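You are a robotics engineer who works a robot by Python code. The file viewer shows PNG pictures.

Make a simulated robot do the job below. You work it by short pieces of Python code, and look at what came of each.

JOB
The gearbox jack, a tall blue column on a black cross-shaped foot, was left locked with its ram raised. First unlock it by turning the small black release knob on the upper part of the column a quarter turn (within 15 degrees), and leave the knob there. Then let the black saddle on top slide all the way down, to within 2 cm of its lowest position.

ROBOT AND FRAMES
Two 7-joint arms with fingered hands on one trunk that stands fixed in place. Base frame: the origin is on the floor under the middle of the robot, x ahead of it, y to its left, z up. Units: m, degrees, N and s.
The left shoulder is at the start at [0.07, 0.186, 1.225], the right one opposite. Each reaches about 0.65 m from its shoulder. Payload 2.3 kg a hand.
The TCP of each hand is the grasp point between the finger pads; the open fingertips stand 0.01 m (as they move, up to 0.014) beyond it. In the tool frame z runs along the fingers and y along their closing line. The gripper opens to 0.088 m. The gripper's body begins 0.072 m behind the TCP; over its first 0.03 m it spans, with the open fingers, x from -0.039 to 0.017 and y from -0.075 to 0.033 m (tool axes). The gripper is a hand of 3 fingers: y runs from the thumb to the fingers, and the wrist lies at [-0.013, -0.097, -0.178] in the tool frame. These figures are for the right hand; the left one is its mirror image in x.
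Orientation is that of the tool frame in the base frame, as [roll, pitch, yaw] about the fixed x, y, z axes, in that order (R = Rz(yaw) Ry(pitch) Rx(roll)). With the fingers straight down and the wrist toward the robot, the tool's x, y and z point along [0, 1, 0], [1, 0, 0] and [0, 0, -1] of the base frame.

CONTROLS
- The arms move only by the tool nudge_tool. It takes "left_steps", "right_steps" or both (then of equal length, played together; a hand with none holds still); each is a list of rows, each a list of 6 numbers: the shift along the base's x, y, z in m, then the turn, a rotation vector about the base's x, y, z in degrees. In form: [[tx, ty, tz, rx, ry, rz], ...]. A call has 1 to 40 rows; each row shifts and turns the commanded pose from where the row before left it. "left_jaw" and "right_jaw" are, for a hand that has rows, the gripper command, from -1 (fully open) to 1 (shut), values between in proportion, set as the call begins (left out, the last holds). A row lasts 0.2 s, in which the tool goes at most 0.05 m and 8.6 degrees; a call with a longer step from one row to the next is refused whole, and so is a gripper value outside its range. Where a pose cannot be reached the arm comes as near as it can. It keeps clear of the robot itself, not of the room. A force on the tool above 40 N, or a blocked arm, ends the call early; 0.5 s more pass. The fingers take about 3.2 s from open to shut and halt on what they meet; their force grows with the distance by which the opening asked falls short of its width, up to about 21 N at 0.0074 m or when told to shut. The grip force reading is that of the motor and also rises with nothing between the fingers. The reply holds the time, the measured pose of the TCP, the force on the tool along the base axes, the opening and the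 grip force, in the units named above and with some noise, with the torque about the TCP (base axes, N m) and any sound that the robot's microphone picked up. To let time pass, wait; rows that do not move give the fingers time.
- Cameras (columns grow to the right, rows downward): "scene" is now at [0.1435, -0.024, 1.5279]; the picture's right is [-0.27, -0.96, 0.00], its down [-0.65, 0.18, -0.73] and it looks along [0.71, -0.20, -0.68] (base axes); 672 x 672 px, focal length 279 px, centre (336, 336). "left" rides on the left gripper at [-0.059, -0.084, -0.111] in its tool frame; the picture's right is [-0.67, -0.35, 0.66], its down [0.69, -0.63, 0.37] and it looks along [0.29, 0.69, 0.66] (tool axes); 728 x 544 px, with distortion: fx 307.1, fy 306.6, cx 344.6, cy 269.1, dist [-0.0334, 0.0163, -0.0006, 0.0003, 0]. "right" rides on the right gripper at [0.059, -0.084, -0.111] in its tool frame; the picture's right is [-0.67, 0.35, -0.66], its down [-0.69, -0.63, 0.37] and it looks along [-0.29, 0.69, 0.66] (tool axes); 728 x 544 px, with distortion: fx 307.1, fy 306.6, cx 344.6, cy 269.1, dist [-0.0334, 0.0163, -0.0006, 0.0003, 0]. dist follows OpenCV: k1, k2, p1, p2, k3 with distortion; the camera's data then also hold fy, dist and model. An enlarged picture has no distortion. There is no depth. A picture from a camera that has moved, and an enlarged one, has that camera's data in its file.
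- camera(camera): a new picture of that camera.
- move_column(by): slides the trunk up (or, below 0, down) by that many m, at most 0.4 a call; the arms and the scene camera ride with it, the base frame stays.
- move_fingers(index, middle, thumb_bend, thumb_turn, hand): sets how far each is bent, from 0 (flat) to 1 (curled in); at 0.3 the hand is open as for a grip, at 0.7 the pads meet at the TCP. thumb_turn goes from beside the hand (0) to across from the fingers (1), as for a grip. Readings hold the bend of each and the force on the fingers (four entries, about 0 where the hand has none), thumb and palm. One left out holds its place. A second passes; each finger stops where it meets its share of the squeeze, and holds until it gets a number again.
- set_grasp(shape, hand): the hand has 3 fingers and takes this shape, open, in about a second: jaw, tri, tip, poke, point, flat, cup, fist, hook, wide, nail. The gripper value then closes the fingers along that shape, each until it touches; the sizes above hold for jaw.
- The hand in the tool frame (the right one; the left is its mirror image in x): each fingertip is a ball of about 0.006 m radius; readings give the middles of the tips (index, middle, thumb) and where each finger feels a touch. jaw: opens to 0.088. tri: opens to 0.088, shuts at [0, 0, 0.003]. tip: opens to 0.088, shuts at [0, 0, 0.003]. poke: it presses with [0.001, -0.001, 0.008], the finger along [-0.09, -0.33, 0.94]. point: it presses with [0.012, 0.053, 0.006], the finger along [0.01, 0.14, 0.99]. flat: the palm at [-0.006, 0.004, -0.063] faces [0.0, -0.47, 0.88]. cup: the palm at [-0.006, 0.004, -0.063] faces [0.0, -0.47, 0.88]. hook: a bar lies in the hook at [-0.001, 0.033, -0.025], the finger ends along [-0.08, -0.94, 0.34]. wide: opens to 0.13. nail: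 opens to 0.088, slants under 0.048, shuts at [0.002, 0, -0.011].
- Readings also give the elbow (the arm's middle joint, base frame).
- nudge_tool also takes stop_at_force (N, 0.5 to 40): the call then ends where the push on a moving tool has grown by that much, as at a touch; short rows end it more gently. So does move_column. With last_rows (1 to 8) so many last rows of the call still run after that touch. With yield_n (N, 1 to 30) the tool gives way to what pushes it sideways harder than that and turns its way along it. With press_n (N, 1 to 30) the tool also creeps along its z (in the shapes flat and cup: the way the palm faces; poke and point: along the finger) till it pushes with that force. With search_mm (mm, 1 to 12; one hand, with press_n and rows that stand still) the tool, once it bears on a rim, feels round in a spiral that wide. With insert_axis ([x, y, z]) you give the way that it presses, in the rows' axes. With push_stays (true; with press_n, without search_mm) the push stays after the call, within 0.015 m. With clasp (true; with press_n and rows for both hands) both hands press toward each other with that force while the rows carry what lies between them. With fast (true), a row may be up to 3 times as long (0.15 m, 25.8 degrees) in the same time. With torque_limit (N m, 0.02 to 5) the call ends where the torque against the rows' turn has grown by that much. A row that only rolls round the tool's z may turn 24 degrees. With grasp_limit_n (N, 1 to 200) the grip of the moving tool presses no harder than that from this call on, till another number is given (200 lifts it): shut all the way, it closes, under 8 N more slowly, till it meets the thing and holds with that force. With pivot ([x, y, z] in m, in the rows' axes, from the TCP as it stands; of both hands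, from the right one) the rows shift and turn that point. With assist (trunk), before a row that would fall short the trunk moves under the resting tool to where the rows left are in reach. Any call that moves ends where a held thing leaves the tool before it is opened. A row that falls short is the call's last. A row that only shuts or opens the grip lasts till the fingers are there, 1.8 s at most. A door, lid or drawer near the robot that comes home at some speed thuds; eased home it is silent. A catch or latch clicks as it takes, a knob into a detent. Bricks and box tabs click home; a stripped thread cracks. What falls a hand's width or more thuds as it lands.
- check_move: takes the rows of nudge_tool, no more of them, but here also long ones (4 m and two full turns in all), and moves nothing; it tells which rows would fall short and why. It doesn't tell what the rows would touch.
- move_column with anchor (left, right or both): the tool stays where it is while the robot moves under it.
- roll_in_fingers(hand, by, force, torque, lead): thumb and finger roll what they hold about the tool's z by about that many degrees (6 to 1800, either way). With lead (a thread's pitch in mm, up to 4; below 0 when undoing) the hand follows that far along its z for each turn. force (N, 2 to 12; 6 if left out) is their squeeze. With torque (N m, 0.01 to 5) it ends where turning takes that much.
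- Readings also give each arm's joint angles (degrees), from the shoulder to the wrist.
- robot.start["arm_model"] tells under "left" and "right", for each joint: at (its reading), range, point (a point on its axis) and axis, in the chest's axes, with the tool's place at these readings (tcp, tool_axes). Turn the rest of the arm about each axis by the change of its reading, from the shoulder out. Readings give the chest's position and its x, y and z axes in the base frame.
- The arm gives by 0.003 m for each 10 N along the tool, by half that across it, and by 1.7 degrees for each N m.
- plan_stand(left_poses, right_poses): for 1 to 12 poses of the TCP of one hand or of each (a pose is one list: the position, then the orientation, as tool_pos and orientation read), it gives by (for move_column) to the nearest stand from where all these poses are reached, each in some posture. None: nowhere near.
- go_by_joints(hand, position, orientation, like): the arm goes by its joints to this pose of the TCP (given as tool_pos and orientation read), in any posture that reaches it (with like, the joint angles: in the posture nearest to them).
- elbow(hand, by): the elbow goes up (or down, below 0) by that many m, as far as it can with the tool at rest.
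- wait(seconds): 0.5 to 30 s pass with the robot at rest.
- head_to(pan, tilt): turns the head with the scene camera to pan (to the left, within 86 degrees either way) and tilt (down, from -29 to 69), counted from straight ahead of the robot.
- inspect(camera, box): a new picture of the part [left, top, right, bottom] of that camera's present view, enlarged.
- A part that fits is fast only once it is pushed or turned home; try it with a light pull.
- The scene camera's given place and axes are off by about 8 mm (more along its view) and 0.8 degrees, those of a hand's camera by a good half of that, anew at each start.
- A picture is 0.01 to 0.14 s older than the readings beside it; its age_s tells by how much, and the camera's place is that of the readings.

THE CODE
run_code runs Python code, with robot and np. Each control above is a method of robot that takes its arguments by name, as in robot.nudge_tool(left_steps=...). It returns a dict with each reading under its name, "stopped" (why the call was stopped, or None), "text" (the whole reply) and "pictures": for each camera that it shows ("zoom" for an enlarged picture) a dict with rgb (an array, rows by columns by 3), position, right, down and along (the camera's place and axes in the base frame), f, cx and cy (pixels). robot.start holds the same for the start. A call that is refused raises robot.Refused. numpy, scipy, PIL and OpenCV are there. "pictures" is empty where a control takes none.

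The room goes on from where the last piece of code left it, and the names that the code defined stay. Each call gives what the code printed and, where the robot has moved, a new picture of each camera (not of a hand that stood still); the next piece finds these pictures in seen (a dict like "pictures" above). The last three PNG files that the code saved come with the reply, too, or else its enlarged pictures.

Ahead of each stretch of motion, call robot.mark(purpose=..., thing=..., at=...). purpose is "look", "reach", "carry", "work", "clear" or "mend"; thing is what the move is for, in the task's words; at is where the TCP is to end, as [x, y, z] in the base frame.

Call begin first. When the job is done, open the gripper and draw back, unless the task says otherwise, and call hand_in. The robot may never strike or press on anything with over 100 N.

Request:
begin()

```text
The code runs in /workdir/runs/start0.
t: 0.0
left_tool_pos: [0.4162, 0.1849, 1.361]
left_orientation: [-180.0, 0.0, 90.1]
left_ft_force: [0.3, -0.7, -0.6]
left_torque: [0.03, 0.0, -0.03]
left_opening: 0.0877
left_grasp_force: 0.1
left_shape: jaw
left_bend: [0.3, 0.3, 0.3, 0.97]
left_finger forces: [0.0, 0.1, 0.1, 0.1, 0.1, 0.0]
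left_fingertips: [[-0.0051, 0.0491, 0.0017], [0.0091, 0.0499, 0.0033], [0.0004, -0.0489, 0.0009]]
left_joint angles: [156.1, 29.1, 62.0, 63.8, 117.9, 90.2, -151.5]
left_elbow: [0.1631, 0.2785, 1.4143]
right_tool_pos: [0.3492, -0.1501, 1.4126]
right_orientation: [180.0, -0.1, 89.9]
right_ft_force: [0.0, -0.1, 0.0]
right_torque: [-0.04, -0.03, 0.0]
right_opening: 0.0875
right_grasp_force: 0.1
right_shape: jaw
right_bend: [0.3, 0.3, 0.3, 0.97]
right_finger forces: [0.1, 0.1, 0.0, 0.0, 0.1, 0.0]
right_fingertips: [[0.0048, 0.0492, 0.0027], [-0.0086, 0.0507, 0.0035], [-0.0004, -0.0506, 0.0006]]
right_joint angles: [158.2, 24.7, 81.7, 58.8, 112.0, 108.6, -144.3]
right_elbow: [0.1551, -0.2611, 1.4269]
trunk travel left (down, up): [-0.783, 0.057]
chest position: [0.0055, 0.0005, 1.2269]
chest axes: [[1.0, 0.0002, -0.0038], [-0.0002, 1.0, -0.0002], [0.0038, 0.0002, 1.0]]
head pan, tilt: [-15.5, 42.5]
at 0 s; pictures: scene, right, left
```

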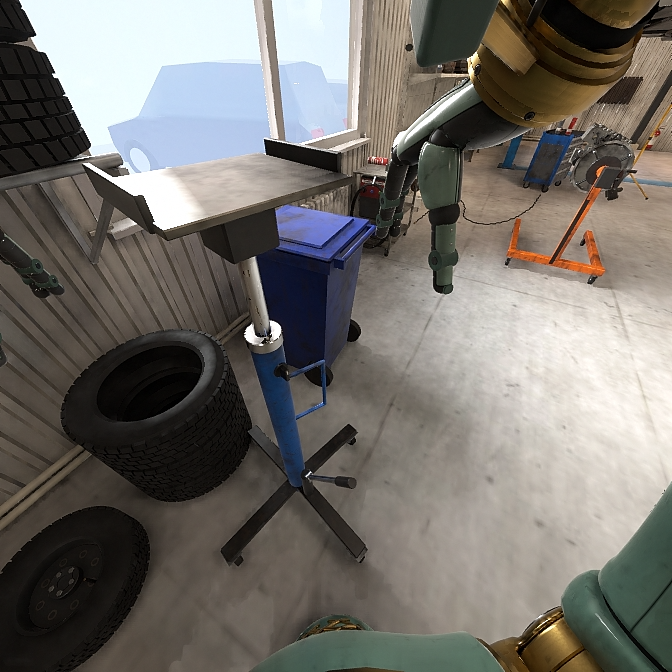

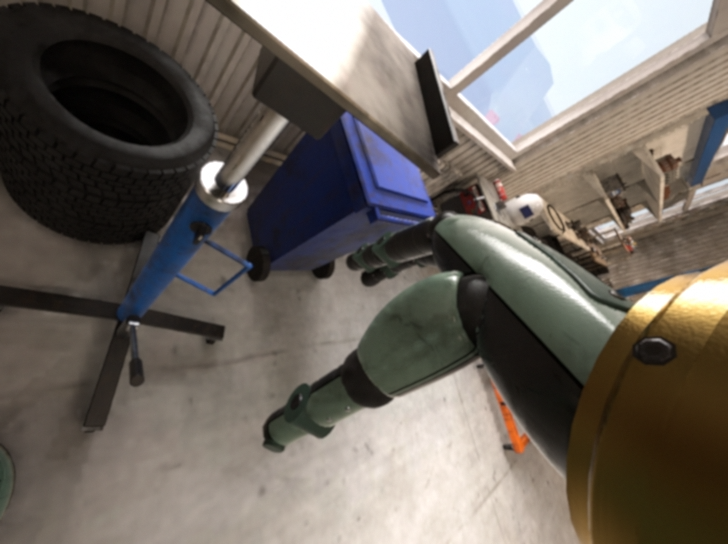

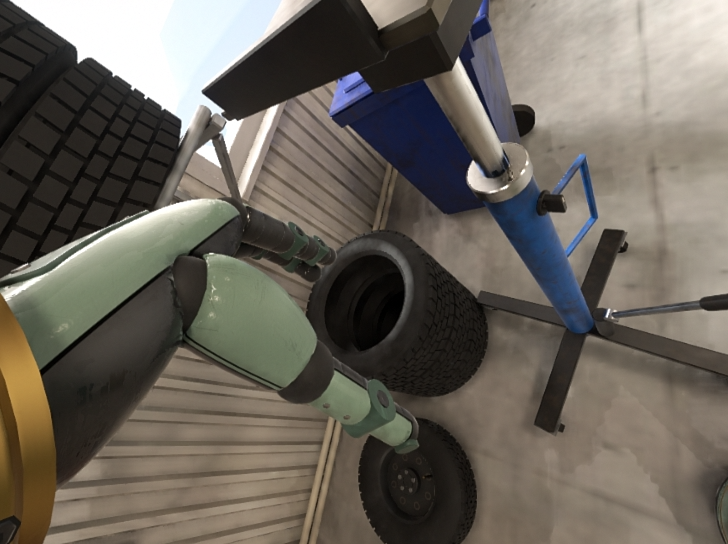

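```python
from PIL import Image
import json
S=robot.start
print(S.keys())
for k,p in S['pictures'].items():
    print(k,{a:(b if a!='rgb' else b.shape) for a,b in p.items()})
print(S['arm_model'])
Z={}
Z['s']=robot.inspect(camera='scene',box=[230,310,342,422])['pictures']['zoom']
Z['l']=robot.inspect(camera='left',box=[490,140,610,260])['pictures']['zoom']
Z['r']=robot.inspect(camera='right',box=[150,170,270,290])['pictures']['zoom']
for k,p in Z.items():
    print(k,{a:(b if a!='rgb' else b.shape) for a,b in p.items()})
    Image.fromarray(p['rgb']).save(f'z_{k}.png')
```

```text
dict_keys(['stopped', 'text', 't', 'left_tool_pos', 'left_orientation', 'left_ft_force', 'left_torque', 'left_opening', 'left_grasp_force', 'left_shape', 'left_bend', 'left_finger forces', 'left_fingertips', 'left_joint angles', 'left_elbow', 'right_tool_pos', 'right_orientation', 'right_ft_force', 'right_torque', 'right_opening', 'right_grasp_force', 'right_shape', 'right_bend', 'right_finger forces', 'right_fingertips', 'right_joint angles', 'right_elbow', 'trunk travel left (down, up)', 'chest position', 'chest axes', 'head pan, tilt', 'pictures', 'arm_model'])
scene {'position': array([ 0.1435, -0.024 ,  1.5279]), 'right': array([-0.2675, -0.9636,  0.0012]), 'down': array([-0.6538,  0.1806, -0.7348]), 'along': array([ 0.7079, -0.1973, -0.6782]), 'f': 279.0, 'cx': 336.0, 'cy': 336.0, 'age_s': 0.07, 'rgb': (672, 672, 3)}
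right {'position': array([ 0.2637, -0.0917,  1.524 ]), 'right': array([ 0.3481, -0.6701,  0.6556]), 'down': array([-0.6309, -0.6848, -0.3649]), 'along': array([ 0.6934, -0.2866, -0.6611]), 'f': 307.1, 'cx': 344.6, 'cy': 269.1, 'fy': 306.6, 'dist': array([-0.0334,  0.0163, -0.0006,  0.0003,  0.    ]), 'model': 'radial', 'age_s': 0.07, 'rgb': (544, 728, 3)}
left {'position': array([0.3311, 0.1254, 1.4713]), 'right': array([-0.349 , -0.6709, -0.6543]), 'down': array([-0.6306,  0.6846, -0.3655]), 'along': array([ 0.6932,  0.285 , -0.662 ]), 'f': 307.1, 'cx': 344.6, 'cy': 269.1, 'fy': 306.6, 'dist': array([-0.0334,  0.0163, -0.0006,  0.0003,  0.    ]), 'model': 'radial', 'age_s': 0.08, 'rgb': (544, 728, 3)}
{'left': {'at': [156.05, 29.13, 61.97, 63.8, 117.94, 90.2, -151.5], 'range': [[-66.0, 170.0], [-23.0, 147.0], [-147.0, 147.0], [2.0, 144.0], [-164.0, 164.0], [-115.0, 115.0], [-172.0, 172.0]], 'point': [[0.0654, 0.132, 0.0], [0.0654, 0.1857, 0.0], [0.0895, 0.2191, 0.0549], [0.1597, 0.2793, 0.1877], [0.2079, 0.265, 0.2384], [0.3079, 0.1965, 0.3154], [0.3413, 0.1965, 0.2717]], 'axis': [[0.0, -1.0, -0.0002], [-0.9154, -0.0001, 0.4025], [-0.3516, -0.4867, -0.7997], [0.7159, 0.4106, -0.5646], [-0.6964, 0.477, -0.5362], [0.3789, 0.8789, 0.2897], [-0.607, -0.0003, 0.7947]], 'slides': [False, False, False, False, False, False, False], 'tcp': [0.406, 0.1838, 0.1382], 'tool_axes': [[-0.0003, 1.0, 0.0001], [1.0, 0.0003, 0.0065], [0.0065, 0.0001, -1.0]]}, 'right': {'at': [158.24, 24.7, 81.67, 58.84, 111.98, 108.6, -144.31], 'range': [[-66.0, 170.0], [-23.0, 147.0], [-147.0, 147.0], [2.0, 144.0], [-164.0, 164.0], [-115.0, 115.0], [-172.0, 172.0]], 'point': [[0.0654, -0.1324, -0.0001], [0.0654, -0.1862, -0.0001], [0.0883, -0.2149, 0.0579], [0.1483, -0.2611, 0.2009], [0.1797, -0.2427, 0.2623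], [0.2398, -0.1633, 0.3658], [0.2732, -0.1633, 0.3221]], 'axis': [[0.0, -1.0, -0.0002], [0.9301, 0.0001, -0.3673], [0.3337, -0.418, 0.8449], [-0.8981, 0.1315, 0.4197], [0.4179, 0.553, 0.7208], [-0.4635, 0.8122, -0.3543], [0.6073, -0.0001, -0.7945]], 'slides': [False, False, False, False, False, False, False], 'tcp': [0.3378, -0.1506, 0.1887], 'tool_axes': [[0.0001, 1.0, 0.0], [1.0, -0.0001, 0.0068], [0.0068, 0.0, -1.0]]}}
s {'position': array([ 0.1435, -0.024 ,  1.5279]), 'right': array([-0.2675, -0.9636,  0.0012]), 'down': array([-0.6538,  0.1806, -0.7348]), 'along': array([ 0.7079, -0.1973, -0.6782]), 'f': 1673.8, 'cx': 636.0, 'cy': 156.0, 'age_s': 0.07, 'rgb': (672, 672, 3)}
l {'position': array([0.3311, 0.1254, 1.4713]), 'right': array([-0.349 , -0.6709, -0.6543]), 'down': array([-0.6306,  0.6846, -0.3655]), 'along': array([ 0.6932,  0.285 , -0.662 ]), 'f': 1364.8, 'cx': -560.4, 'cy': 583.1, 'age_s': 0.08, 'rgb': (543, 728, 3)}
r {'position': array([ 0.2637, -0.0917,  1.524 ]), 'right': array([ 0.3481, -0.6701,  0.6556]), 'down': array([-0.6309, -0.6848, -0.3649]), 'along': array([ 0.6934, -0.2866, -0.6611]), 'f': 1369.6, 'cx': 970.3, 'cy': 447.9, 'age_s': 0.07, 'rgb': (543, 728, 3)}
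at 0 s; pictures: z_s.png, z_l.png, z_r.png
```

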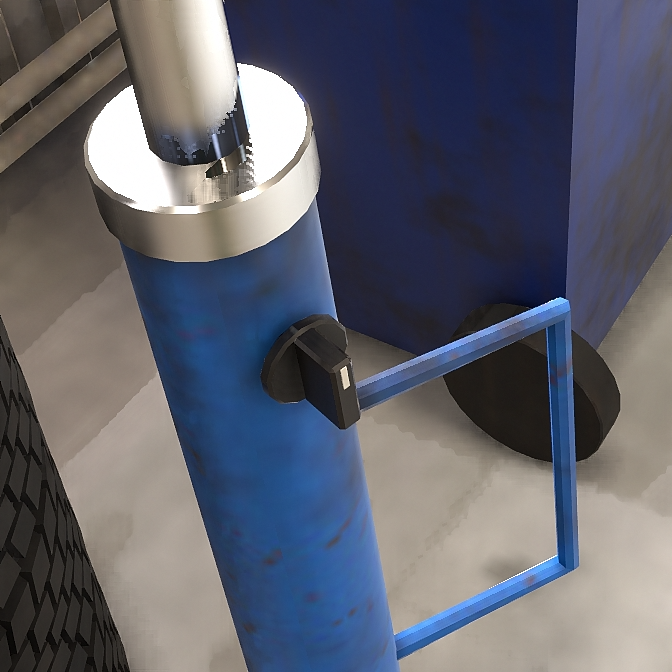

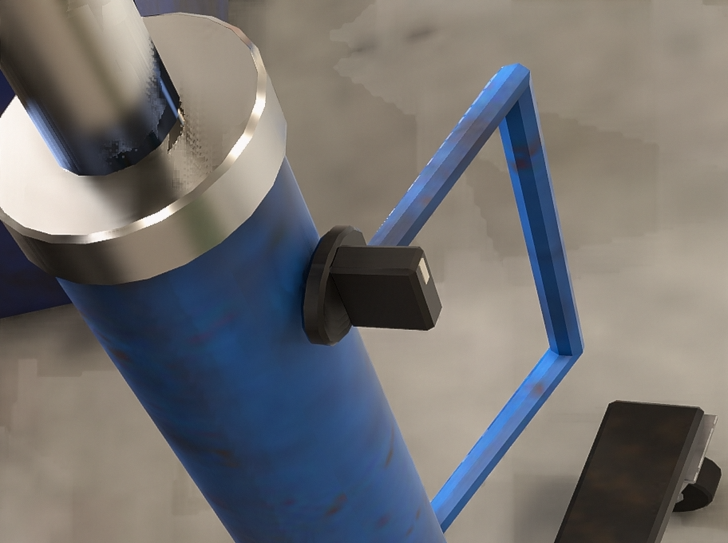

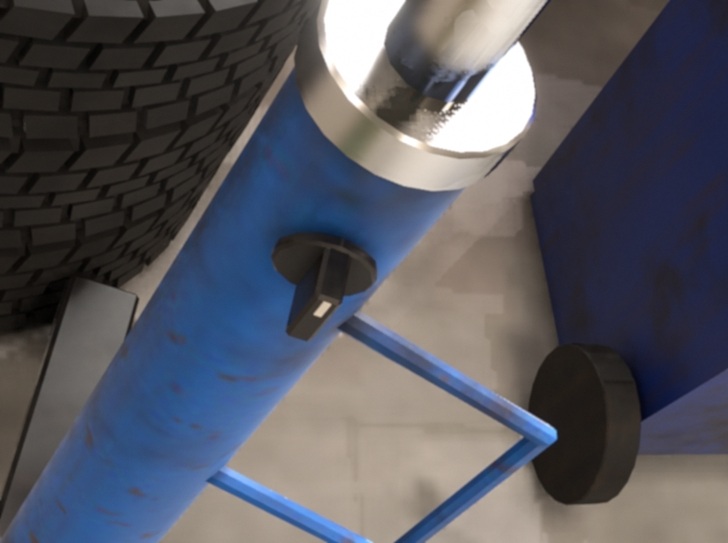

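```python
import cv2
from scipy.spatial.transform import Rotation as Rot
np.set_printoptions(precision=4,suppress=True)
def ray(p,u,v):
    if 'dist' in p:
        K=np.array([[p['f'],0,p['cx']],[0,p.get('fy',p['f']),p['cy']],[0,0,1]])
        x,y=cv2.undistortPoints(np.array([[[u,v]]],float),K,np.array(p['dist']))[0,0]
    else:
        x,y=(u-p['cx'])/p['f'],(v-p['cy'])/p['f']
    d=x*p['right']+y*p['down']+p['along']
    return np.array(p['position']),d/np.linalg.norm(d)
def tri(obs):
    A=np.zeros((3,3));b=np.zeros(3);rs=[ray(*o) for o in obs]
    for o,d in rs:
        M=np.eye(3)-np.outer(d,d);A+=M;b+=M@o
    X=np.linalg.solve(A,b)
    return X,[round(float(np.linalg.norm(np.cross(X-o,d))),4) for o,d in rs]
def proj(p,X):
    X=np.atleast_2d(X)-p['position']
    c=np.stack([X@p['right'],X@p['down'],X@p['along']],1)
    if 'dist' in p:
        K=np.array([[p['f'],0,p['cx']],[0,p.get('fy',p['f']),p['cy']],[0,0,1]])
        return cv2.projectPoints(c,np.zeros(3),np.zeros(3),K,np.array(p['dist']))[0][:,0]
    return np.stack([p['cx']+p['f']*c[:,0]/c[:,2],p['cy']+p['f']*c[:,1]/c[:,2]],1)
print('mark',tri([(Z['s'],346,377),(Z['l'],424,271),(Z['r'],322,309)]))
print('handle top',tri([(Z['s'],562,307),(Z['l'],516,75),(Z['r'],546,435)]))
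print('handle bot',tri([(Z['s'],569,562),(Z['l'],568,352)]))
print('collar',tri([(Z['s'],198,137),(Z['l'],125,126),(Z['r'],427,52)]))
Z2={}
Z2['s']=robot.inspect(camera='scene',box=[262,352,302,392])['pictures']['zoom']
Z2['l']=robot.inspect(camera='left',box=[526,183,580,223])['pictures']['zoom']
Z2['r']=robot.inspect(camera='right',box=[174,212,228,252])['pictures']['zoom']
for k,p in Z2.items():
    print(k,{a:(b if a!='rgb' else b.shape) for a,b in p.items()})
    im=(255*(p['rgb']/255.)**0.6).astype(np.uint8)
    Image.fromarray(im).save(f'z_{k}.png')
```

```text
mark (array([ 0.593 , -0.0324,  1.0043]), [0.0042, 0.0014, 0.0037])
handle top (array([ 0.6779, -0.1391,  0.9218]), [0.0037, 0.0023, 0.0034])
handle bot (array([ 0.6706, -0.131 ,  0.7183]), [0.0024, 0.0024])
collar (array([0.6479, 0.0049, 1.097 ]), [0.005, 0.0021, 0.0043])
s {'position': array([ 0.1435, -0.024 ,  1.5279]), 'right': array([-0.2675, -0.9636,  0.0012]), 'down': array([-0.6538,  0.1806, -0.7348]), 'along': array([ 0.7079, -0.1973, -0.6782]), 'f': 4463.4, 'cx': 1200.0, 'cy': -240.0, 'age_s': 0.07, 'rgb': (672, 672, 3)}
l {'position': array([0.3311, 0.1254, 1.4713]), 'right': array([-0.349 , -0.6709, -0.6543]), 'down': array([-0.6306,  0.6846, -0.3655]), 'along': array([ 0.6932,  0.285 , -0.662 ]), 'f': 4019.2, 'cx': -2397.2, 'cy': 1147.4, 'age_s': 0.08, 'rgb': (543, 728, 3)}
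r {'position': array([ 0.2637, -0.0917,  1.524 ]), 'right': array([ 0.3481, -0.6701,  0.6556]), 'down': array([-0.6309, -0.6848, -0.3649]), 'along': array([ 0.6934, -0.2866, -0.6611]), 'f': 4050.4, 'cx': 2273.2, 'cy': 764.7, 'age_s': 0.07, 'rgb': (543, 728, 3)}
at 0 s; pictures: z_s.png, z_l.png, z_r.png
```

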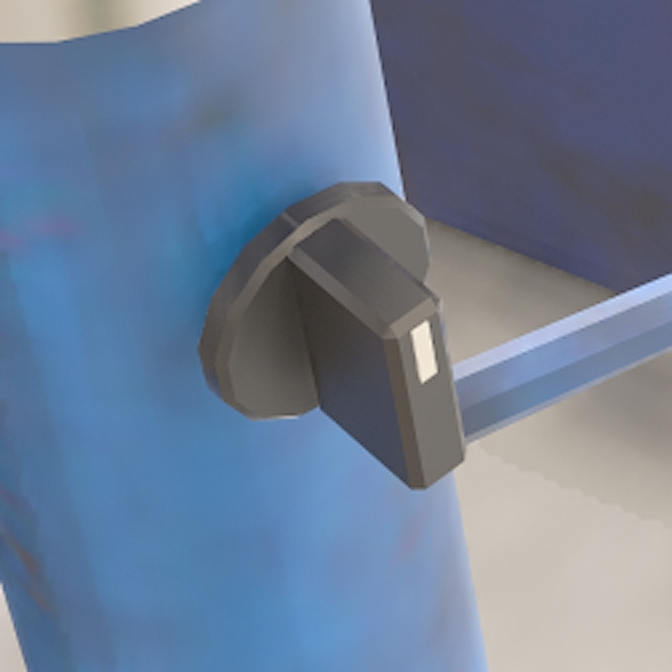

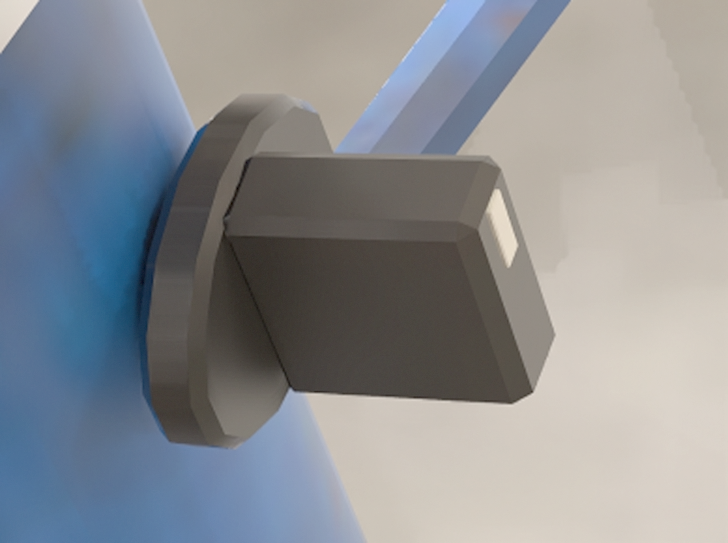

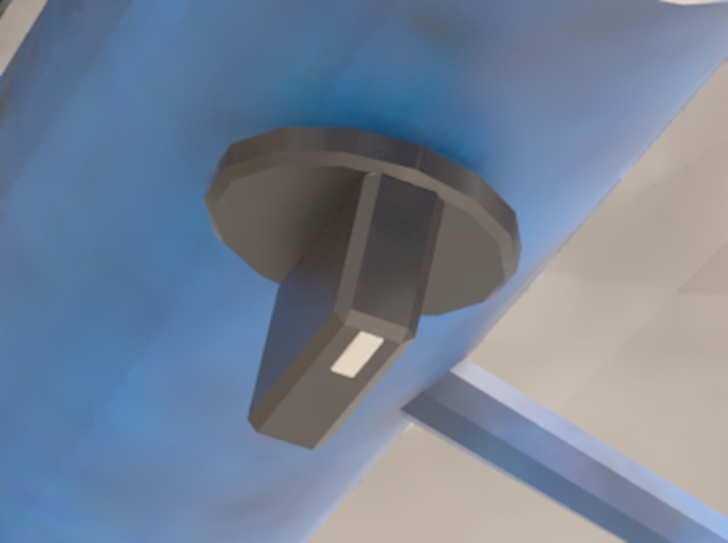

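```python
pts={'fTL':[(397,338),(478,231),(345,324)],'fTR':[(436,312),(500,168),(404,343)],'fBL':[(425,489),(533,394),(257,432)],'fBR':[(464,459),(555,335),(313,449)],
'tNL':[(389,324),(462,222),(351,309)],'tNR':[(427,299),(483,160),(410,327)],'tRL':[(299,244),(230,217),(382,175)],'tRR':[(336,218),(250,158),(438,194)]}
P={}
for k,v in pts.items():
    P[k],e=tri([(Z2[c],*uv) for c,uv in zip('slr',v)])
    print(k,P[k],e,tri([(Z2[c],*uv) for c,uv in zip('lr',v[1:])]))
for a,b in(('tRL','tNL'),('tRR','tNR')):
    d=P[a]-P[b];print(d,np.degrees(np.arctan2(d[1],d[0])))
Z3={}
Z3['s']=robot.inspect(camera='scene',box=[70,80,370,380])['pictures']['zoom']
Z3['f']=robot.inspect(camera='scene',box=[200,390,390,580])['pictures']['zoom']
Z3['l']=robot.inspect(camera='left',box=[190,0,560,270])['pictures']['zoom']
for k,p in Z3.items():
    im=(255*(p['rgb']/255.)**0.8).astype(np.uint8)
    Image.fromarray(im).save(f'z_{k}.png')
```

```text
fTL [ 0.5914 -0.0289  1.0102] [0.0046, 0.0015, 0.004] (array([ 0.5951, -0.032 ,  1.0032]), [0.0011, 0.0011])
fTR [ 0.5955 -0.0355  1.0099] [0.0048, 0.0015, 0.0041] (array([ 0.5992, -0.0387,  1.0031]), [0.0011, 0.0011])
fBL [ 0.5914 -0.0286  0.9742] [0.0044, 0.0016, 0.0039] (array([ 0.5948, -0.0315,  0.9672]), [0.0013, 0.0013])
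fBR [ 0.5951 -0.0352  0.9747] [0.0043, 0.0016, 0.0038] (array([ 0.5986, -0.0382,  0.9675]), [0.0013, 0.0013])
tNL [ 0.5922 -0.0281  1.0127] [0.0046, 0.0016, 0.0041] (array([ 0.5959, -0.0312,  1.0055]), [0.0012, 0.0012])
tNR [ 0.5964 -0.0346  1.0122] [0.0049, 0.0016, 0.0042] (array([ 0.6001, -0.0379,  1.0054]), [0.0012, 0.0012])
tRL [ 0.6124 -0.0171  1.0116] [0.0046, 0.0016, 0.004] (array([ 0.6165, -0.02  ,  1.0041]), [0.0012, 0.0012])
tRR [ 0.6163 -0.0234  1.0116] [0.0048, 0.0016, 0.0042] (array([ 0.6206, -0.0265,  1.004 ]), [0.0011, 0.0011])
[ 0.0202  0.0111 -0.0011] 28.753271408099625
[ 0.0199  0.0112 -0.0007] 29.268497529250077
at 0 s; pictures: z_s.png, z_f.png, z_l.png
```

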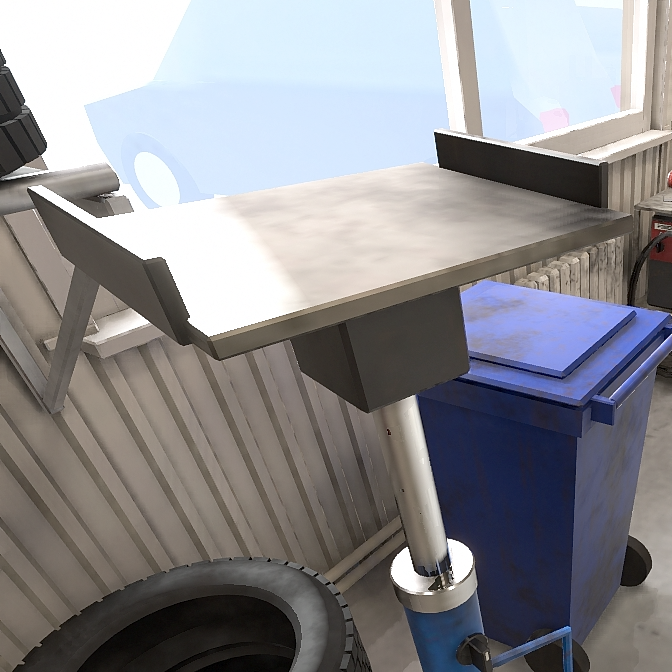

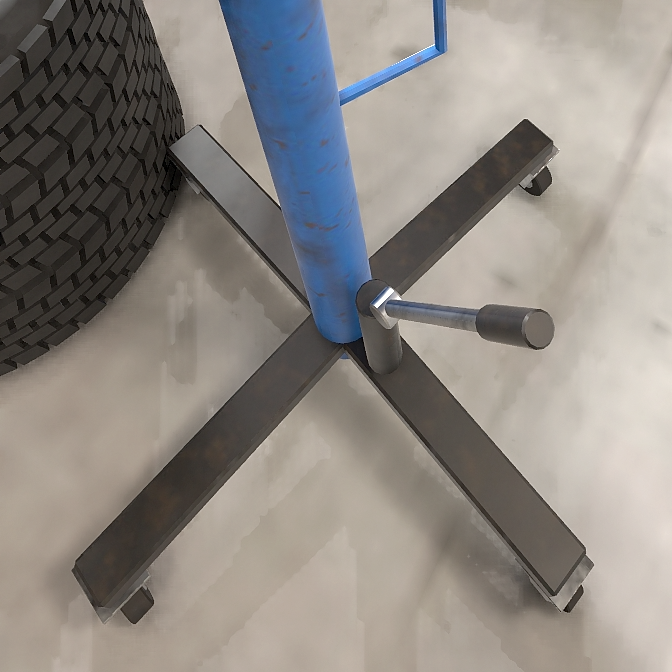

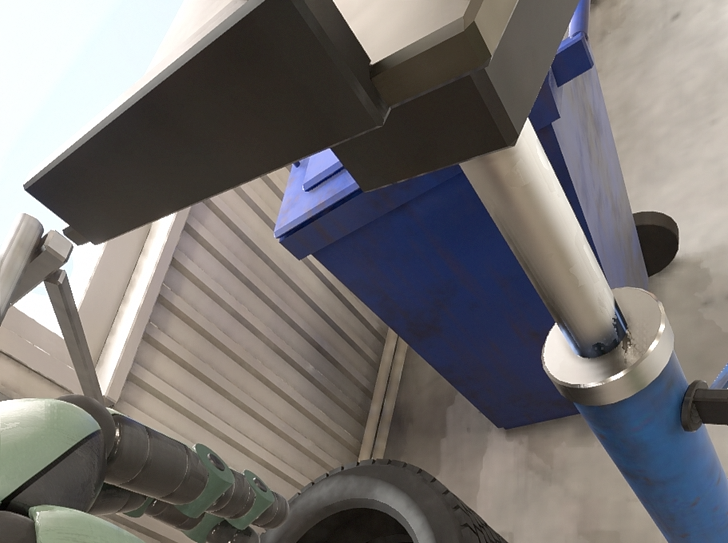

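```python
SP=S['pictures']
print('block bottom near',tri([(Z3['s'],368,412),(Z3['l'],514,146)]))
print('block bottom farleft',tri([(Z3['s'],300,371),(Z3['l'],364,192)]))
print('plate bottom nearleft',tri([(Z3['s'],218,360),(Z3['l'],488,68)]))
print('lip top farleft',tri([(Z3['s'],28,188),(Z3['l'],24,186)]))
print('plate near right',tri([(Z3['s'],632,217),(SP['right'],440,172)]))
print('lip right near top',tri([(Z3['s'],604,161),(SP['right'],455,141)]))
print('lip right far top',tri([(Z3['s'],436,131),(SP['right'],430,50)]))
print('block bottom near right',tri([(Z3['s'],469,371),(SP['right'],319,139)]))
def onz(p,u,v,z):
    o,d=ray(p,u,v);return o+d*(z-o[2])/d[2]
for uv in [(212,337),(630,215),(425,163)]:
    print(uv,onz(Z3['s'],*uv,1.345))
th=np.radians(29.3)
a=np.array([np.cos(th),np.sin(th),0]);rt=np.array([np.sin(th),-np.cos(th),0]);up=np.array([0,0,1.])
def Rk(y):
    return np.stack([np.cross(y,a),y,a],1)
def eul(R): return Rot.from_matrix(R).as_euler('xyz',degrees=True)
G=np.array([0.604,-0.027,0.991])
for nm,y in (('right',rt),('up',up),('left',-rt),('down',-up)):
    r=robot.plan_stand(right_poses=[list(G)+list(eul(Rk(y)))])
    print(nm,eul(Rk(y)),r['text'])
    r=robot.plan_stand(left_poses=[list(G)+list(eul(Rk(y)))])
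    print('   L',r['text'])
```

```text
block bottom near (array([0.5795, 0.0244, 1.3078]), [0.0012, 0.0012])
block bottom farleft (array([0.6403, 0.0716, 1.3169]), [0.0016, 0.0016])
plate bottom nearleft (array([0.4609, 0.0702, 1.4029]), [0.0007, 0.0007])
lip top farleft (array([0.6146, 0.1723, 1.4443]), [0.005, 0.005])
plate near right (array([ 0.5875, -0.177 ,  1.4171]), [0.0049, 0.0049])
lip right near top (array([ 0.5911, -0.1591,  1.4472]), [0.0067, 0.0067])
lip right far top (array([ 0.9113, -0.077 ,  1.4218]), [0.0089, 0.0089])
block bottom near right (array([ 0.6677, -0.0609,  1.2863]), [0.006, 0.006])
(212, 337) [0.6542 0.1248 1.345 ]
(630, 215) [ 0.9046 -0.276   1.345 ]
(425, 163) [ 1.2733 -0.073   1.345 ]
solution.py:74: UserWarning: Gimbal lock detected. Setting third angle to zero since it is not possible to uniquely determine all angles.
right [-150.7  -90.     0. ] by: -0.2
   L by: -0.2
up [ 90.    0.  119.3] by: -0.3
   L by: None
left [-29.3  90.    0. ] by: None
   L by: None
down [-90.    0.  -60.7] by: -0.1
   L by: None
at 0 s; pictures: scene
```

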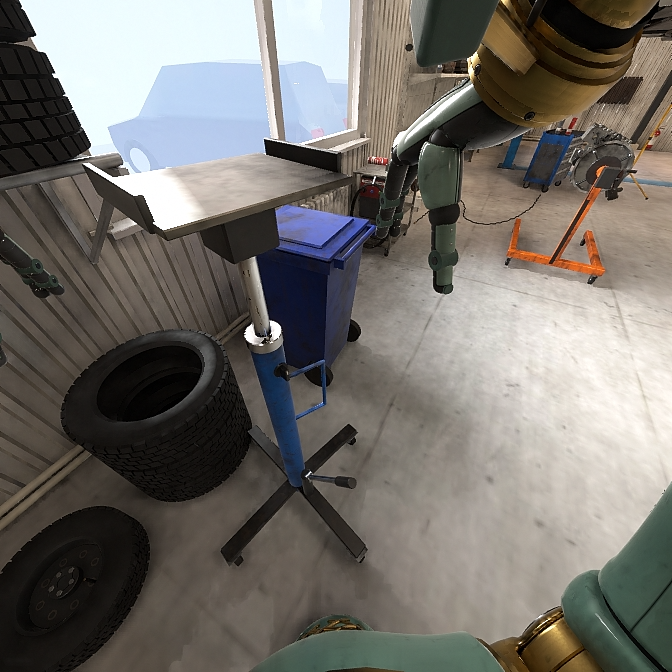

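```python
import warnings;warnings.filterwarnings('ignore')
def Rroll(deg):  # deg>0: counter-clockwise as the robot sees it
    return Rot.from_rotvec(-a*np.radians(deg)).as_matrix()@Rk(rt)
print(Rroll(90)[:,1])
for lst in ([0,30,60,90],[0,-30,-60,-90],[-90,-45,0,45,90]):
    print(lst,robot.plan_stand(right_poses=[list(G)+list(eul(Rroll(d))) for d in lst])['text'])
def Rof(o): return Rot.from_euler('xyz',o,degrees=True).as_matrix()
def rows_to(p0,R0,p1,R1,n=None,ms=0.03,md=6):
    dv=Rot.from_matrix(R1@R0.T).as_rotvec(degrees=True);dp=np.array(p1)-np.array(p0)
    if n is None: n=int(max(1,np.ceil(np.linalg.norm(dp)/ms),np.ceil(np.linalg.norm(dv)/md)))
    return [[float(x) for x in np.r_[dp/n,dv/n]] for _ in range(n)]
p0=np.array(S['right_tool_pos']);R0=Rof(S['right_orientation'])
for by in (-0.2,-0.25,-0.3,-0.35):
    off=np.array([0,0,-by])
    pre=G-0.07*a+off
    base=rows_to(p0,R0,pre,Rroll(0),n=16)+rows_to(pre,Rroll(0),G+off,Rroll(0),n=3)
    for d in (90,-90):
        r=robot.check_move(right_steps=base+rows_to(G,Rroll(0),G,Rroll(d),n=12))
        print(by,d,r['text'])
```

```text
[ 0. -0.  1.]
[0, 30, 60, 90] by: -0.3
[0, -30, -60, -90] by: -0.2
[-90, -45, 0, 45, 90] by: -0.2
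-0.2 90 every row is in reach
right fingertips at the last pose, as now bent (base frame): [[0.601, -0.021, 1.238], [0.608, -0.033, 1.239], [0.602, -0.026, 1.139]]
-0.2 -90 every row is in reach
right fingertips at the last pose, as now bent (base frame): [[0.606, -0.03, 1.14], [0.6, -0.017, 1.139], [0.602, -0.026, 1.239]]
-0.25 90 every row is in reach
right fingertips at the last pose, as now bent (base frame): [[0.601, -0.021, 1.289], [0.608, -0.033, 1.29], [0.602, -0.026, 1.19]]
-0.25 -90 every row is in reach
right fingertips at the last pose, as now bent (base frame): [[0.606, -0.03, 1.191], [0.6, -0.017, 1.19], [0.602, -0.026, 1.29]]
-0.3 90 every row is in reach
right fingertips at the last pose, as now bent (base frame): [[0.601, -0.021, 1.339], [0.608, -0.033, 1.34], [0.602, -0.026, 1.24]]
-0.3 -90 every row is in reach
right fingertips at the last pose, as now bent (base frame): [[0.606, -0.03, 1.241], [0.6, -0.017, 1.24], [0.602, -0.026, 1.34]]
-0.35 90 every row is in reach
right fingertips at the last pose, as now bent (base frame): [[0.601, -0.021, 1.389], [0.608, -0.033, 1.39], [0.602, -0.026, 1.29]]
-0.35 -90 every row is in reach
right fingertips at the last pose, as now bent (base frame): [[0.606, -0.03, 1.291], [0.6, -0.017, 1.29], [0.602, -0.026, 1.39]]
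at 0 s; pictures: scene
```

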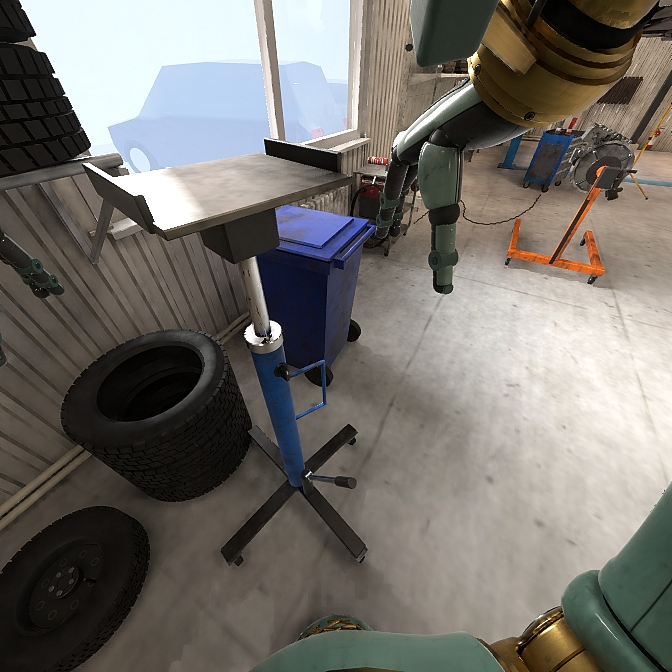

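```python
print('lever tip',tri([(Z3['f'],538,329),(SP['right'],137,382)]))
pre=G-0.06*a
robot.mark(purpose='reach',thing='release knob',at=[float(x) for x in G])
r=robot.move_column(by=-0.27)
print(r['text'])
def pose(r,h='right'): return np.array(r[h+'_tool_pos']),Rof(r[h+'_orientation'])
def smooth_rows(p0,R0,p1,R1,n):
    dv=Rot.from_matrix(R1@R0.T).as_rotvec(degrees=True);dp=np.array(p1)-np.array(p0)
    w=np.minimum(1,np.minimum(np.arange(1,n+1),np.arange(n,0,-1))/3.);w/=w.sum()
    return [[float(x) for x in np.r_[dp*k,dv*k]] for k in w]
p0,R0=pose(r)
rows=smooth_rows(p0,R0,pre,Rroll(0),20)
print(np.linalg.norm(rows[10][:3]),np.linalg.norm(rows[10][3:]))
c=robot.check_move(right_steps=rows);print(c['text'])
if r['stopped'] is None and 'every row is in reach' in c['text']:
    r=robot.nudge_tool(right_steps=rows,right_jaw=0.1)
    print(r['text'])
```

```text
lever tip (array([ 0.403 , -0.1432,  0.7311]), [0.0013, 0.0013])
t: 3.8
left_tool_pos: [0.4151, 0.1844, 1.0907]
left_orientation: [-180.0, 0.0, 90.1]
left_ft_force: [-0.4, 0.6, 0.2]
left_torque: [-0.02, 0.02, -0.02]
left_opening: 0.0877
left_grasp_force: 0.1
left_shape: jaw
left_bend: [0.3, 0.3, 0.3, 0.97]
left_finger forces: [0.0, 0.1, 0.1, 0.1, 0.0, 0.0]
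left_fingertips: [[-0.0051, 0.0491, 0.0017], [0.0091, 0.0499, 0.0033], [0.0004, -0.0489, 0.0009]]
left_joint angles: [155.9, 29.1, 62.2, 63.6, 117.8, 90.3, -151.6]
left_elbow: [0.1658, 0.279, 1.1449]
right_tool_pos: [0.3472, -0.1494, 1.142]
right_orientation: [-179.9, 0.0, 89.9]
right_ft_force: [-0.3, -0.9, 0.1]
right_torque: [-0.02, 0.03, 0.03]
right_opening: 0.0877
right_grasp_force: 0.1
right_shape: jaw
right_bend: [0.3, 0.3, 0.3, 0.97]
right_finger forces: [0.1, 0.0, 0.0, 0.0, 0.0, 0.0]
right_fingertips: [[0.0048, 0.0492, 0.0027], [-0.0086, 0.0507, 0.0035], [-0.0004, -0.0506, 0.0006]]
right_joint angles: [158.2, 24.4, 81.8, 58.4, 111.9, 108.8, -144.5]
right_elbow: [0.1555, -0.2618, 1.1565]
trunk travel left (down, up): [-0.513, 0.327]
chest position: [0.0035, 0.0014, 0.9564]
chest axes: [[1.0, 0.0, -0.0036], [0.0, 1.0, -0.0002], [0.0036, 0.0002, 1.0]]
head pan, tilt: [-15.5, 42.5]
0.015037736877586355 5.821771235148557
every row is in reach
right fingertips at the last pose, as now bent (base frame): [[0.578, -0.099, 0.995], [0.579, -0.099, 0.981], [0.529, -0.013, 0.99]]
t: 8.3
left_tool_pos: [0.4146, 0.1841, 1.0907]
left_orientation: [-180.0, 0.0, 90.1]
left_ft_force: [-0.1, -0.1, -0.2]
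left_torque: [0.02, 0.03, -0.03]
left_opening: 0.0877
left_grasp_force: 0.0
left_shape: jaw
left_bend: [0.3, 0.3, 0.3, 0.97]
left_finger forces: [0.1, 0.0, 0.0, 0.1, 0.0, 0.0]
left_fingertips: [[-0.0051, 0.0491, 0.0017], [0.0091, 0.0499, 0.0033], [0.0004, -0.0489, 0.0009]]
left_joint angles: [156.1, 29.3, 62.2, 64.1, 117.8, 90.3, -151.3]
left_elbow: [0.1642, 0.2773, 1.1447]
right_tool_pos: [0.5528, -0.0553, 0.9895]
right_orientation: [93.8, -89.7, 115.5]
right_ft_force: [-0.2, -0.7, -0.6]
right_torque: [-0.02, -0.03, -0.01]
right_opening: 0.0386
right_grasp_force: 0.0
right_shape: jaw
right_bend: [0.52, 0.52, 0.53, 1.0]
right_finger forces: [0.0, 0.0, 0.1, 0.0, 0.1, 0.0]
right_fingertips: [[0.0055, 0.0265, 0.0046], [-0.0087, 0.0263, 0.0028], [0.0004, -0.0269, 0.0028]]
right_joint angles: [113.4, 21.7, 67.5, 105.2, 16.0, 84.5, 17.7]
right_elbow: [0.2783, -0.2517, 1.0336]
right joints allow a turn about the tool's z of: [240.0, -220.0]
trunk travel left (down, up): [-0.513, 0.327]
chest position: [0.0034, 0.0006, 0.9562]
chest axes: [[1.0, 0.0, -0.0049], [0.0, 1.0, -0.0008], [0.0049, 0.0008, 1.0]]
head pan, tilt: [-15.5, 42.5]
at 8 s; pictures: scene, right, left
```

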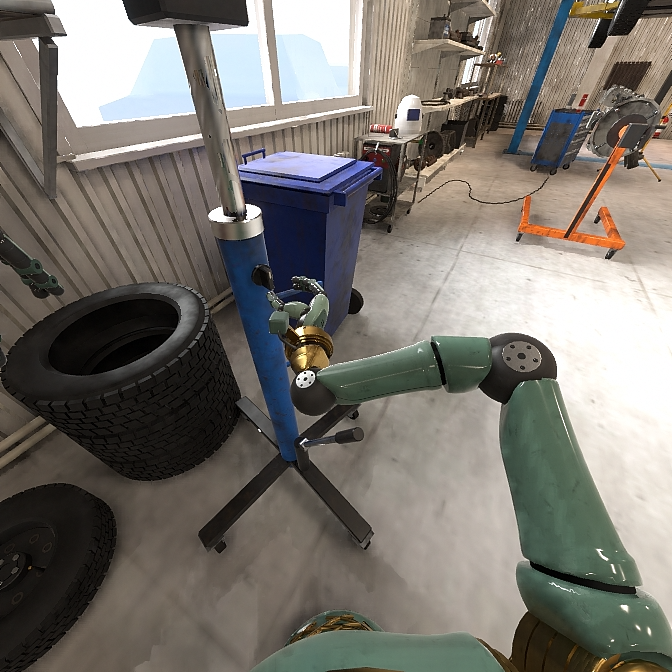

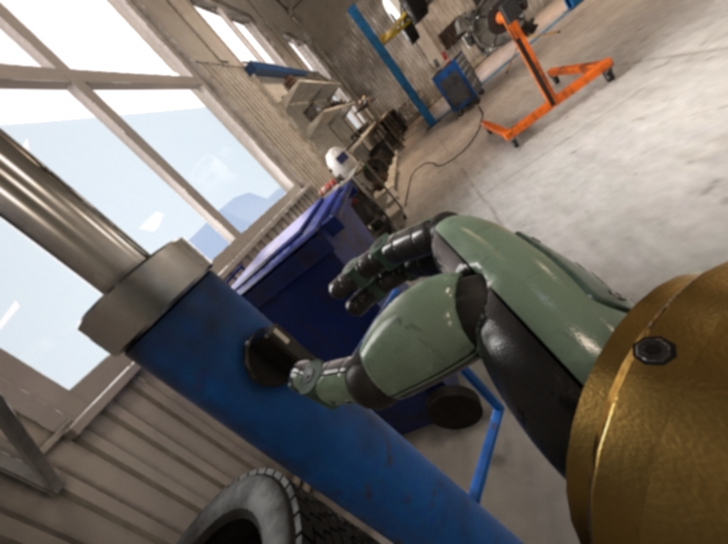

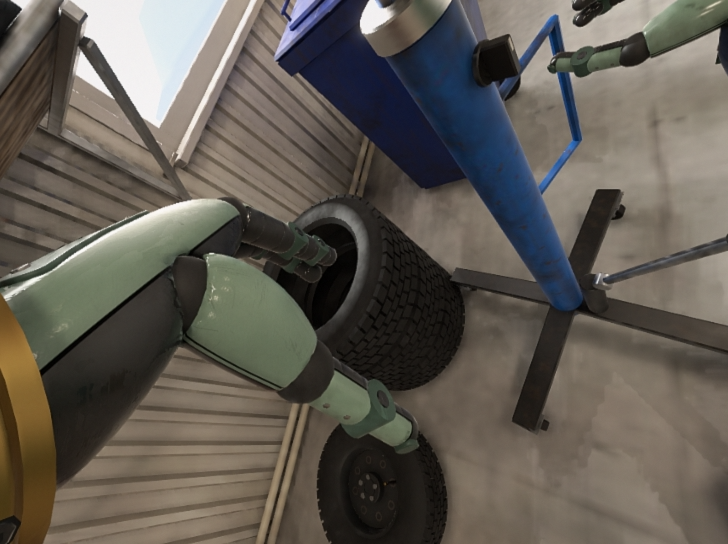

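```python
seen1=dict(seen)
Z4={}
Z4['s']=robot.inspect(camera='scene',box=[240,245,320,325])['pictures']['zoom']
Z4['l']=robot.inspect(camera='left',box=[460,0,620,120])['pictures']['zoom']
Z4['r']=robot.inspect(camera='right',box=[220,270,400,404])['pictures']['zoom']
p1,R1=pose(r)
tips=p1+np.array(r['right_fingertips'])@R1.T
print(tips)
for k,p in Z4.items():
    im=np.ascontiguousarray((255*(p['rgb']/255.)**0.6).astype(np.uint8))
    print(k,p['f'],proj(p,tips),proj(p,np.array([0.593,-0.0324,1.0043])))
    for q in proj(p,tips): cv2.circle(im,(int(round(q[0])),int(round(q[1]))),2,(255,0,0),-1)
    Image.fromarray(im).save(f'z_{k}.png')
```

```text
[[ 0.5698 -0.0761  0.9951]
 [ 0.5681 -0.0769  0.9809]
 [ 0.5421 -0.0305  0.9898]]
s 2343.3 [[501.8921 309.1097]
 [512.5918 370.3616]
 [301.1609 437.3827]] [[272.4577 243.574 ]]
l 1356.3 [[526.4299  18.3127]
 [549.1327  86.6738]
 [440.0868 289.9297]] [[218.4855 179.489 ]]
r 1227.9 [[496.5125  61.8482]
 [572.3584 126.1642]
 [365.7956 416.7496]] [[198.2249 239.1551]]
at 8 s; pictures: z_s.png, z_l.png, z_r.png
```

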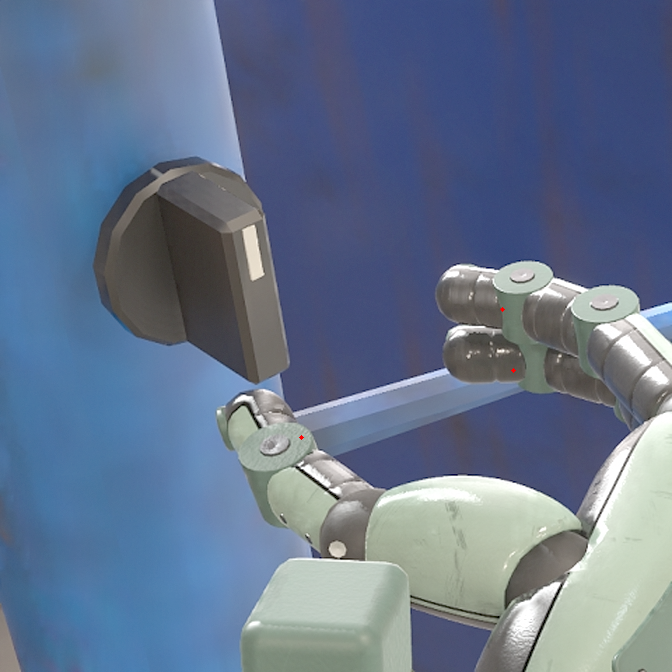

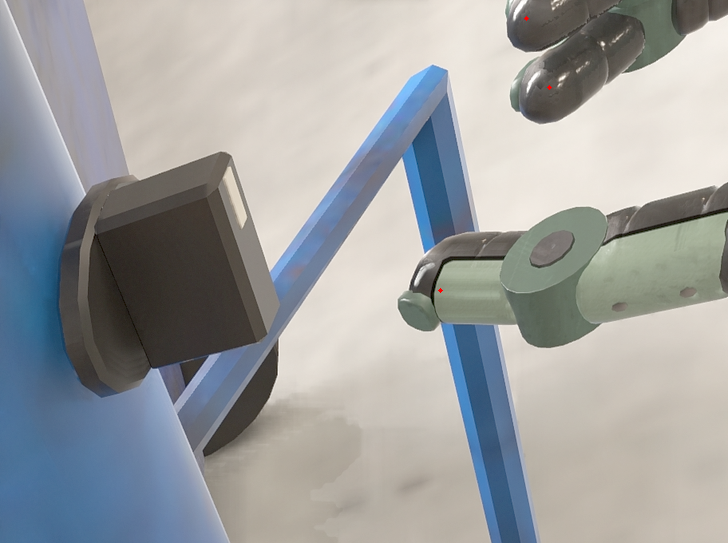

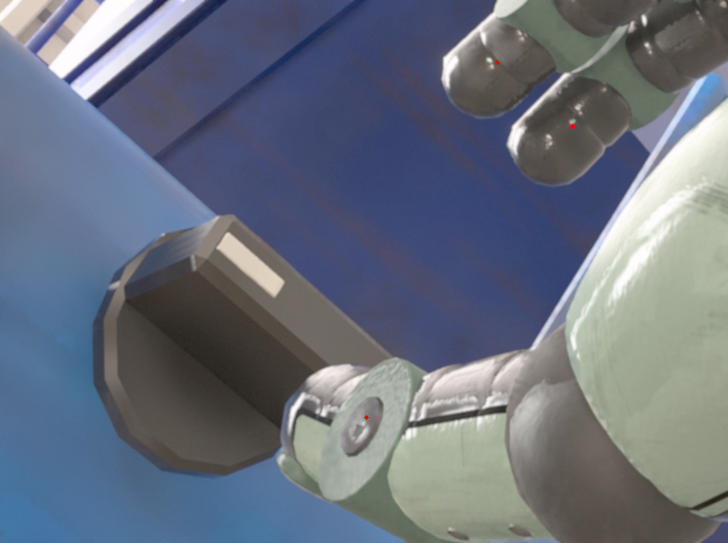

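```python
from scipy.optimize import least_squares
obs={}
for k,v in pts.items(): obs[k]=[(c,Z2[c],uv) for c,uv in zip('slr',v)]
obs['mark']=[(c,Z2[c],uv) for c,uv in zip('slr',[(425,351),(503,228),(357,354)])]
new={'mark':[(253,252),(235,196),(251,265)],'fTL':[(233,233),(219,187),(208,259)],'fTR':[(263,218),(231,155),(234,215)],'fBL':[(259,381),(267,333)],'fBR':[(289,364),(279,306)],'tNL':[(227,223),(207,182),(195,255)],'tRL':[(164,183),(97,224),(126,288)]}
for k,v in new.items(): obs[k]+=[(c,Z4[c],uv) for c,uv in zip('slr',v)]
obs['ht']=[('s',Z['s'],(562,307)),('l',Z['l'],(516,75)),('r',Z['r'],(546,435)),('l',Z4['l'],(433,80)),('r',seen1['right'],(499,407))]
tipobs=[('s',0,(462,292)),('s',1,(468,353)),('s',2,(254,418)),('l',0,(533,24)),('l',1,(548,95)),('l',2,(438,290)),('r',0,(478,82)),('r',1,(544,149)),('r',2,(328,432))]
def corr(p,e):
    M=np.stack([p['right'],p['down'],p['along']],1)
    M2=M@Rot.from_rotvec(e[3:]).as_matrix()
    q=dict(p);q['position']=p['position']+M@e[:3];q['right'],q['down'],q['along']=M2.T
    return q
names=list(obs)
def res(x):
    E=dict(zip('slr',x[:18].reshape(3,6)));X=x[18:].reshape(-1,3);out=[]
    for c in 'slr':
        s=1 if c=='s' else .6
        out+=list(E[c][:3]/(0.006*s))+list(E[c][3:]/(np.radians(.6)*s))
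    for n,Xi in zip(names,X):
        for c,p,uv in obs[n]:
            d=np.linalg.norm(Xi-p['position'])
            out+=list((proj(corr(p,E[c]),Xi)[0]-uv)/p['f']*d/(0.001 if n!='ht' else 0.002))
    for c,i,uv in tipobs:
        p=Z4[c];d=np.linalg.norm(tips[i]-p['position'])
        out+=list((proj(corr(p,E[c]),tips[i])[0]-uv)/p['f']*d/0.001)
    return np.array(out)
x0=np.r_[np.zeros(18),np.concatenate([tri([(p,*uv) for c,p,uv in obs[n]])[0] for n in names])]
sol=least_squares(res,x0,x_scale=0.01)
E=dict(zip('slr',sol.x[:18].reshape(3,6)));X=dict(zip(names,sol.x[18:].reshape(-1,3)))
print(np.sqrt(np.mean(sol.fun**2)),E)
for n in names: print(n,X[n],R1.T@(X[n]-p1))
F=np.mean([X[k] for k in('fTL','fTR','fBL','fBR')],0);print('front centre',F,R1.T@(F-p1))
for u,v in(('tRL','tNL'),('tRR','tNR')):
    d=X[u]-X[v];print(d,np.degrees(np.arctan2(d[1],d[0])))
print('depth',(X['tRL']-F)@a)
# foot direction
fp=corr(Z3['f'],E['s'])
A1,A2,B1,B2=[onz(fp,*uv,0.11) for uv in[(184,137),(569,570),(538,131),(89,585)]]
print(A1,A2,B1,B2,np.degrees(np.arctan2(*(A1-A2)[1::-1])),np.degrees(np.arctan2(*(B1-B2)[1::-1]))+90)
```

```text
5.658331750932568 {'s': array([ 0.0004, -0.0179,  0.0082, -0.0455,  0.0105, -0.0011]), 'l': array([ 0.0003, -0.0282,  0.0104, -0.0447,  0.0257,  0.0427]), 'r': array([-0.0015,  0.0033,  0.0212,  0.0212, -0.0263, -0.054 ])}
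fTL [ 0.5807 -0.0313  1.0053] [ 0.0158 -0.0072  0.0361]
fTR [ 0.5843 -0.0373  1.0054] [ 0.0159 -0.0002  0.0363]
fBL [ 0.5786 -0.0301  0.9716] [-0.0178 -0.0095  0.0348]
fBR [ 0.5827 -0.0364  0.9708] [-0.0187 -0.0019  0.0354]
tNL [ 0.5821 -0.0306  1.0068] [ 0.0173 -0.0071  0.0376]
tNR [ 0.584  -0.036   1.0082] [ 0.0188 -0.0015  0.0366]
tRL [ 0.6007 -0.02    1.0058] [ 0.0164 -0.0072  0.059 ]
tRR [ 0.602  -0.0246  1.0086] [ 0.0191 -0.0026  0.058 ]
mark [ 0.5817 -0.0343  1.0001] [ 0.0106 -0.0041  0.0354]
ht [ 0.6509 -0.1329  0.8927] [-0.0974  0.1152  0.0477]
front centre [ 0.5816 -0.0338  0.9883] [-0.0012 -0.0047  0.0356]
[ 0.0186  0.0106 -0.0009] 29.573056785262693
[0.0181 0.0114 0.0003] 32.260297959327815
depth 0.023390951560741065
[0.9572 0.2012 0.11  ] [ 0.2991 -0.1879  0.11  ] [ 0.8208 -0.3221  0.11  ] [0.4357 0.3434 0.11  ] 30.591753138008418 30.05748843156644
at 8 s; pictures: none, as the robot has not moved
```

```python
obs['ht']=obs['ht'][:4]
x0=np.r_[np.zeros(18),np.concatenate([tri([(p,*uv) for c,p,uv in obs[n]])[0] for n in names])]
sol=least_squares(res,x0,x_scale=0.01)
E=dict(zip('slr',sol.x[:18].reshape(3,6)));X=dict(zip(names,sol.x[18:].reshape(-1,3)))
print(np.sqrt(np.mean(sol.fun**2)),np.abs(sol.fun).max(),E)
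print(sol.fun[-18:])
for n in names: print(n,X[n],R1.T@(X[n]-p1))
F=np.mean([X[k] for k in('fTL','fTR','fBL','fBR')],0);print('front centre',F,R1.T@(F-p1))
for u,v in(('tRL','tNL'),('tRR','tNR')):
    d=X[u]-X[v];print(d,np.degrees(np.arctan2(d[1],d[0])))
print('depth',(X['tRL']-F)@a)
fp=corr(Z3['f'],E['s'])
A1,A2,B1,B2=[onz(fp,*uv,0.11) for uv in[(184,137),(569,570),(538,131),(89,585)]]
print(A1,A2,B1,B2,np.degrees(np.arctan2(*(A1-A2)[1::-1])),np.degrees(np.arctan2(*(B1-B2)[1::-1]))+90)
print('collar',tri([(corr(Z[c],E[c]),*uv) for c,uv in zip('slr',[(198,137),(125,126),(427,52)])]))
```

```text
0.4582152140773981 1.4007514014996751 {'s': array([ 0.0034,  0.0016,  0.007 , -0.002 ,  0.0087,  0.005 ]), 'l': array([ 0.0015,  0.0008,  0.0005,  0.0017, -0.0007, -0.0065]), 'r': array([ 0.0029, -0.0045, -0.002 , -0.0088, -0.0009, -0.008 ])}
[-0.9278 -0.2066  0.2742  0.1092 -0.2694  0.718  -1.4008 -0.6837  0.7098
 -1.3503  0.4856  0.6268 -0.2145  0.0761  1.0152 -0.4063  1.3547  0.7328]
fTL [ 0.5969 -0.0342  1.0003] [0.0108 0.0032 0.0488]
fTR [ 0.6009 -0.0409  1.0004] [0.0108 0.0111 0.049 ]
fBL [ 0.5967 -0.0339  0.964 ] [-0.0255  0.0027  0.0487]
fBR [ 0.6009 -0.0407  0.9637] [-0.0259  0.0107  0.0491]
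tNL [ 0.5982 -0.0334  1.002 ] [0.0125 0.0032 0.0503]
tNR [ 0.602  -0.0399  1.0024] [0.0128 0.0107 0.0504]
tRL [ 0.6185 -0.022   1.0014] [0.0119 0.0032 0.0735]
tRR [ 0.6226 -0.0286  1.0012] [0.0116 0.0109 0.0739]
mark [ 0.5985 -0.0377  0.9943] [0.0048 0.007  0.0485]
ht [ 0.6881 -0.1481  0.9049] [-0.0853  0.1467  0.0726]
front centre [ 0.5989 -0.0374  0.9821] [-0.0074  0.0069  0.0489]
[ 0.0202  0.0114 -0.0006] 29.358133504503652
[ 0.0206  0.0113 -0.0012] 28.834105734946238
depth 0.024626593497110057
[1.0174 0.1942 0.11  ] [ 0.3452 -0.1959  0.11  ] [ 0.8763 -0.336   0.11  ] [0.4833 0.3338 0.11  ] 30.128440442830275 30.402704417193355
collar (array([0.655 , 0.0004, 1.0878]), [0.0014, 0.0006, 0.0019])
at 8 s; pictures: none, as the robot has not moved
```

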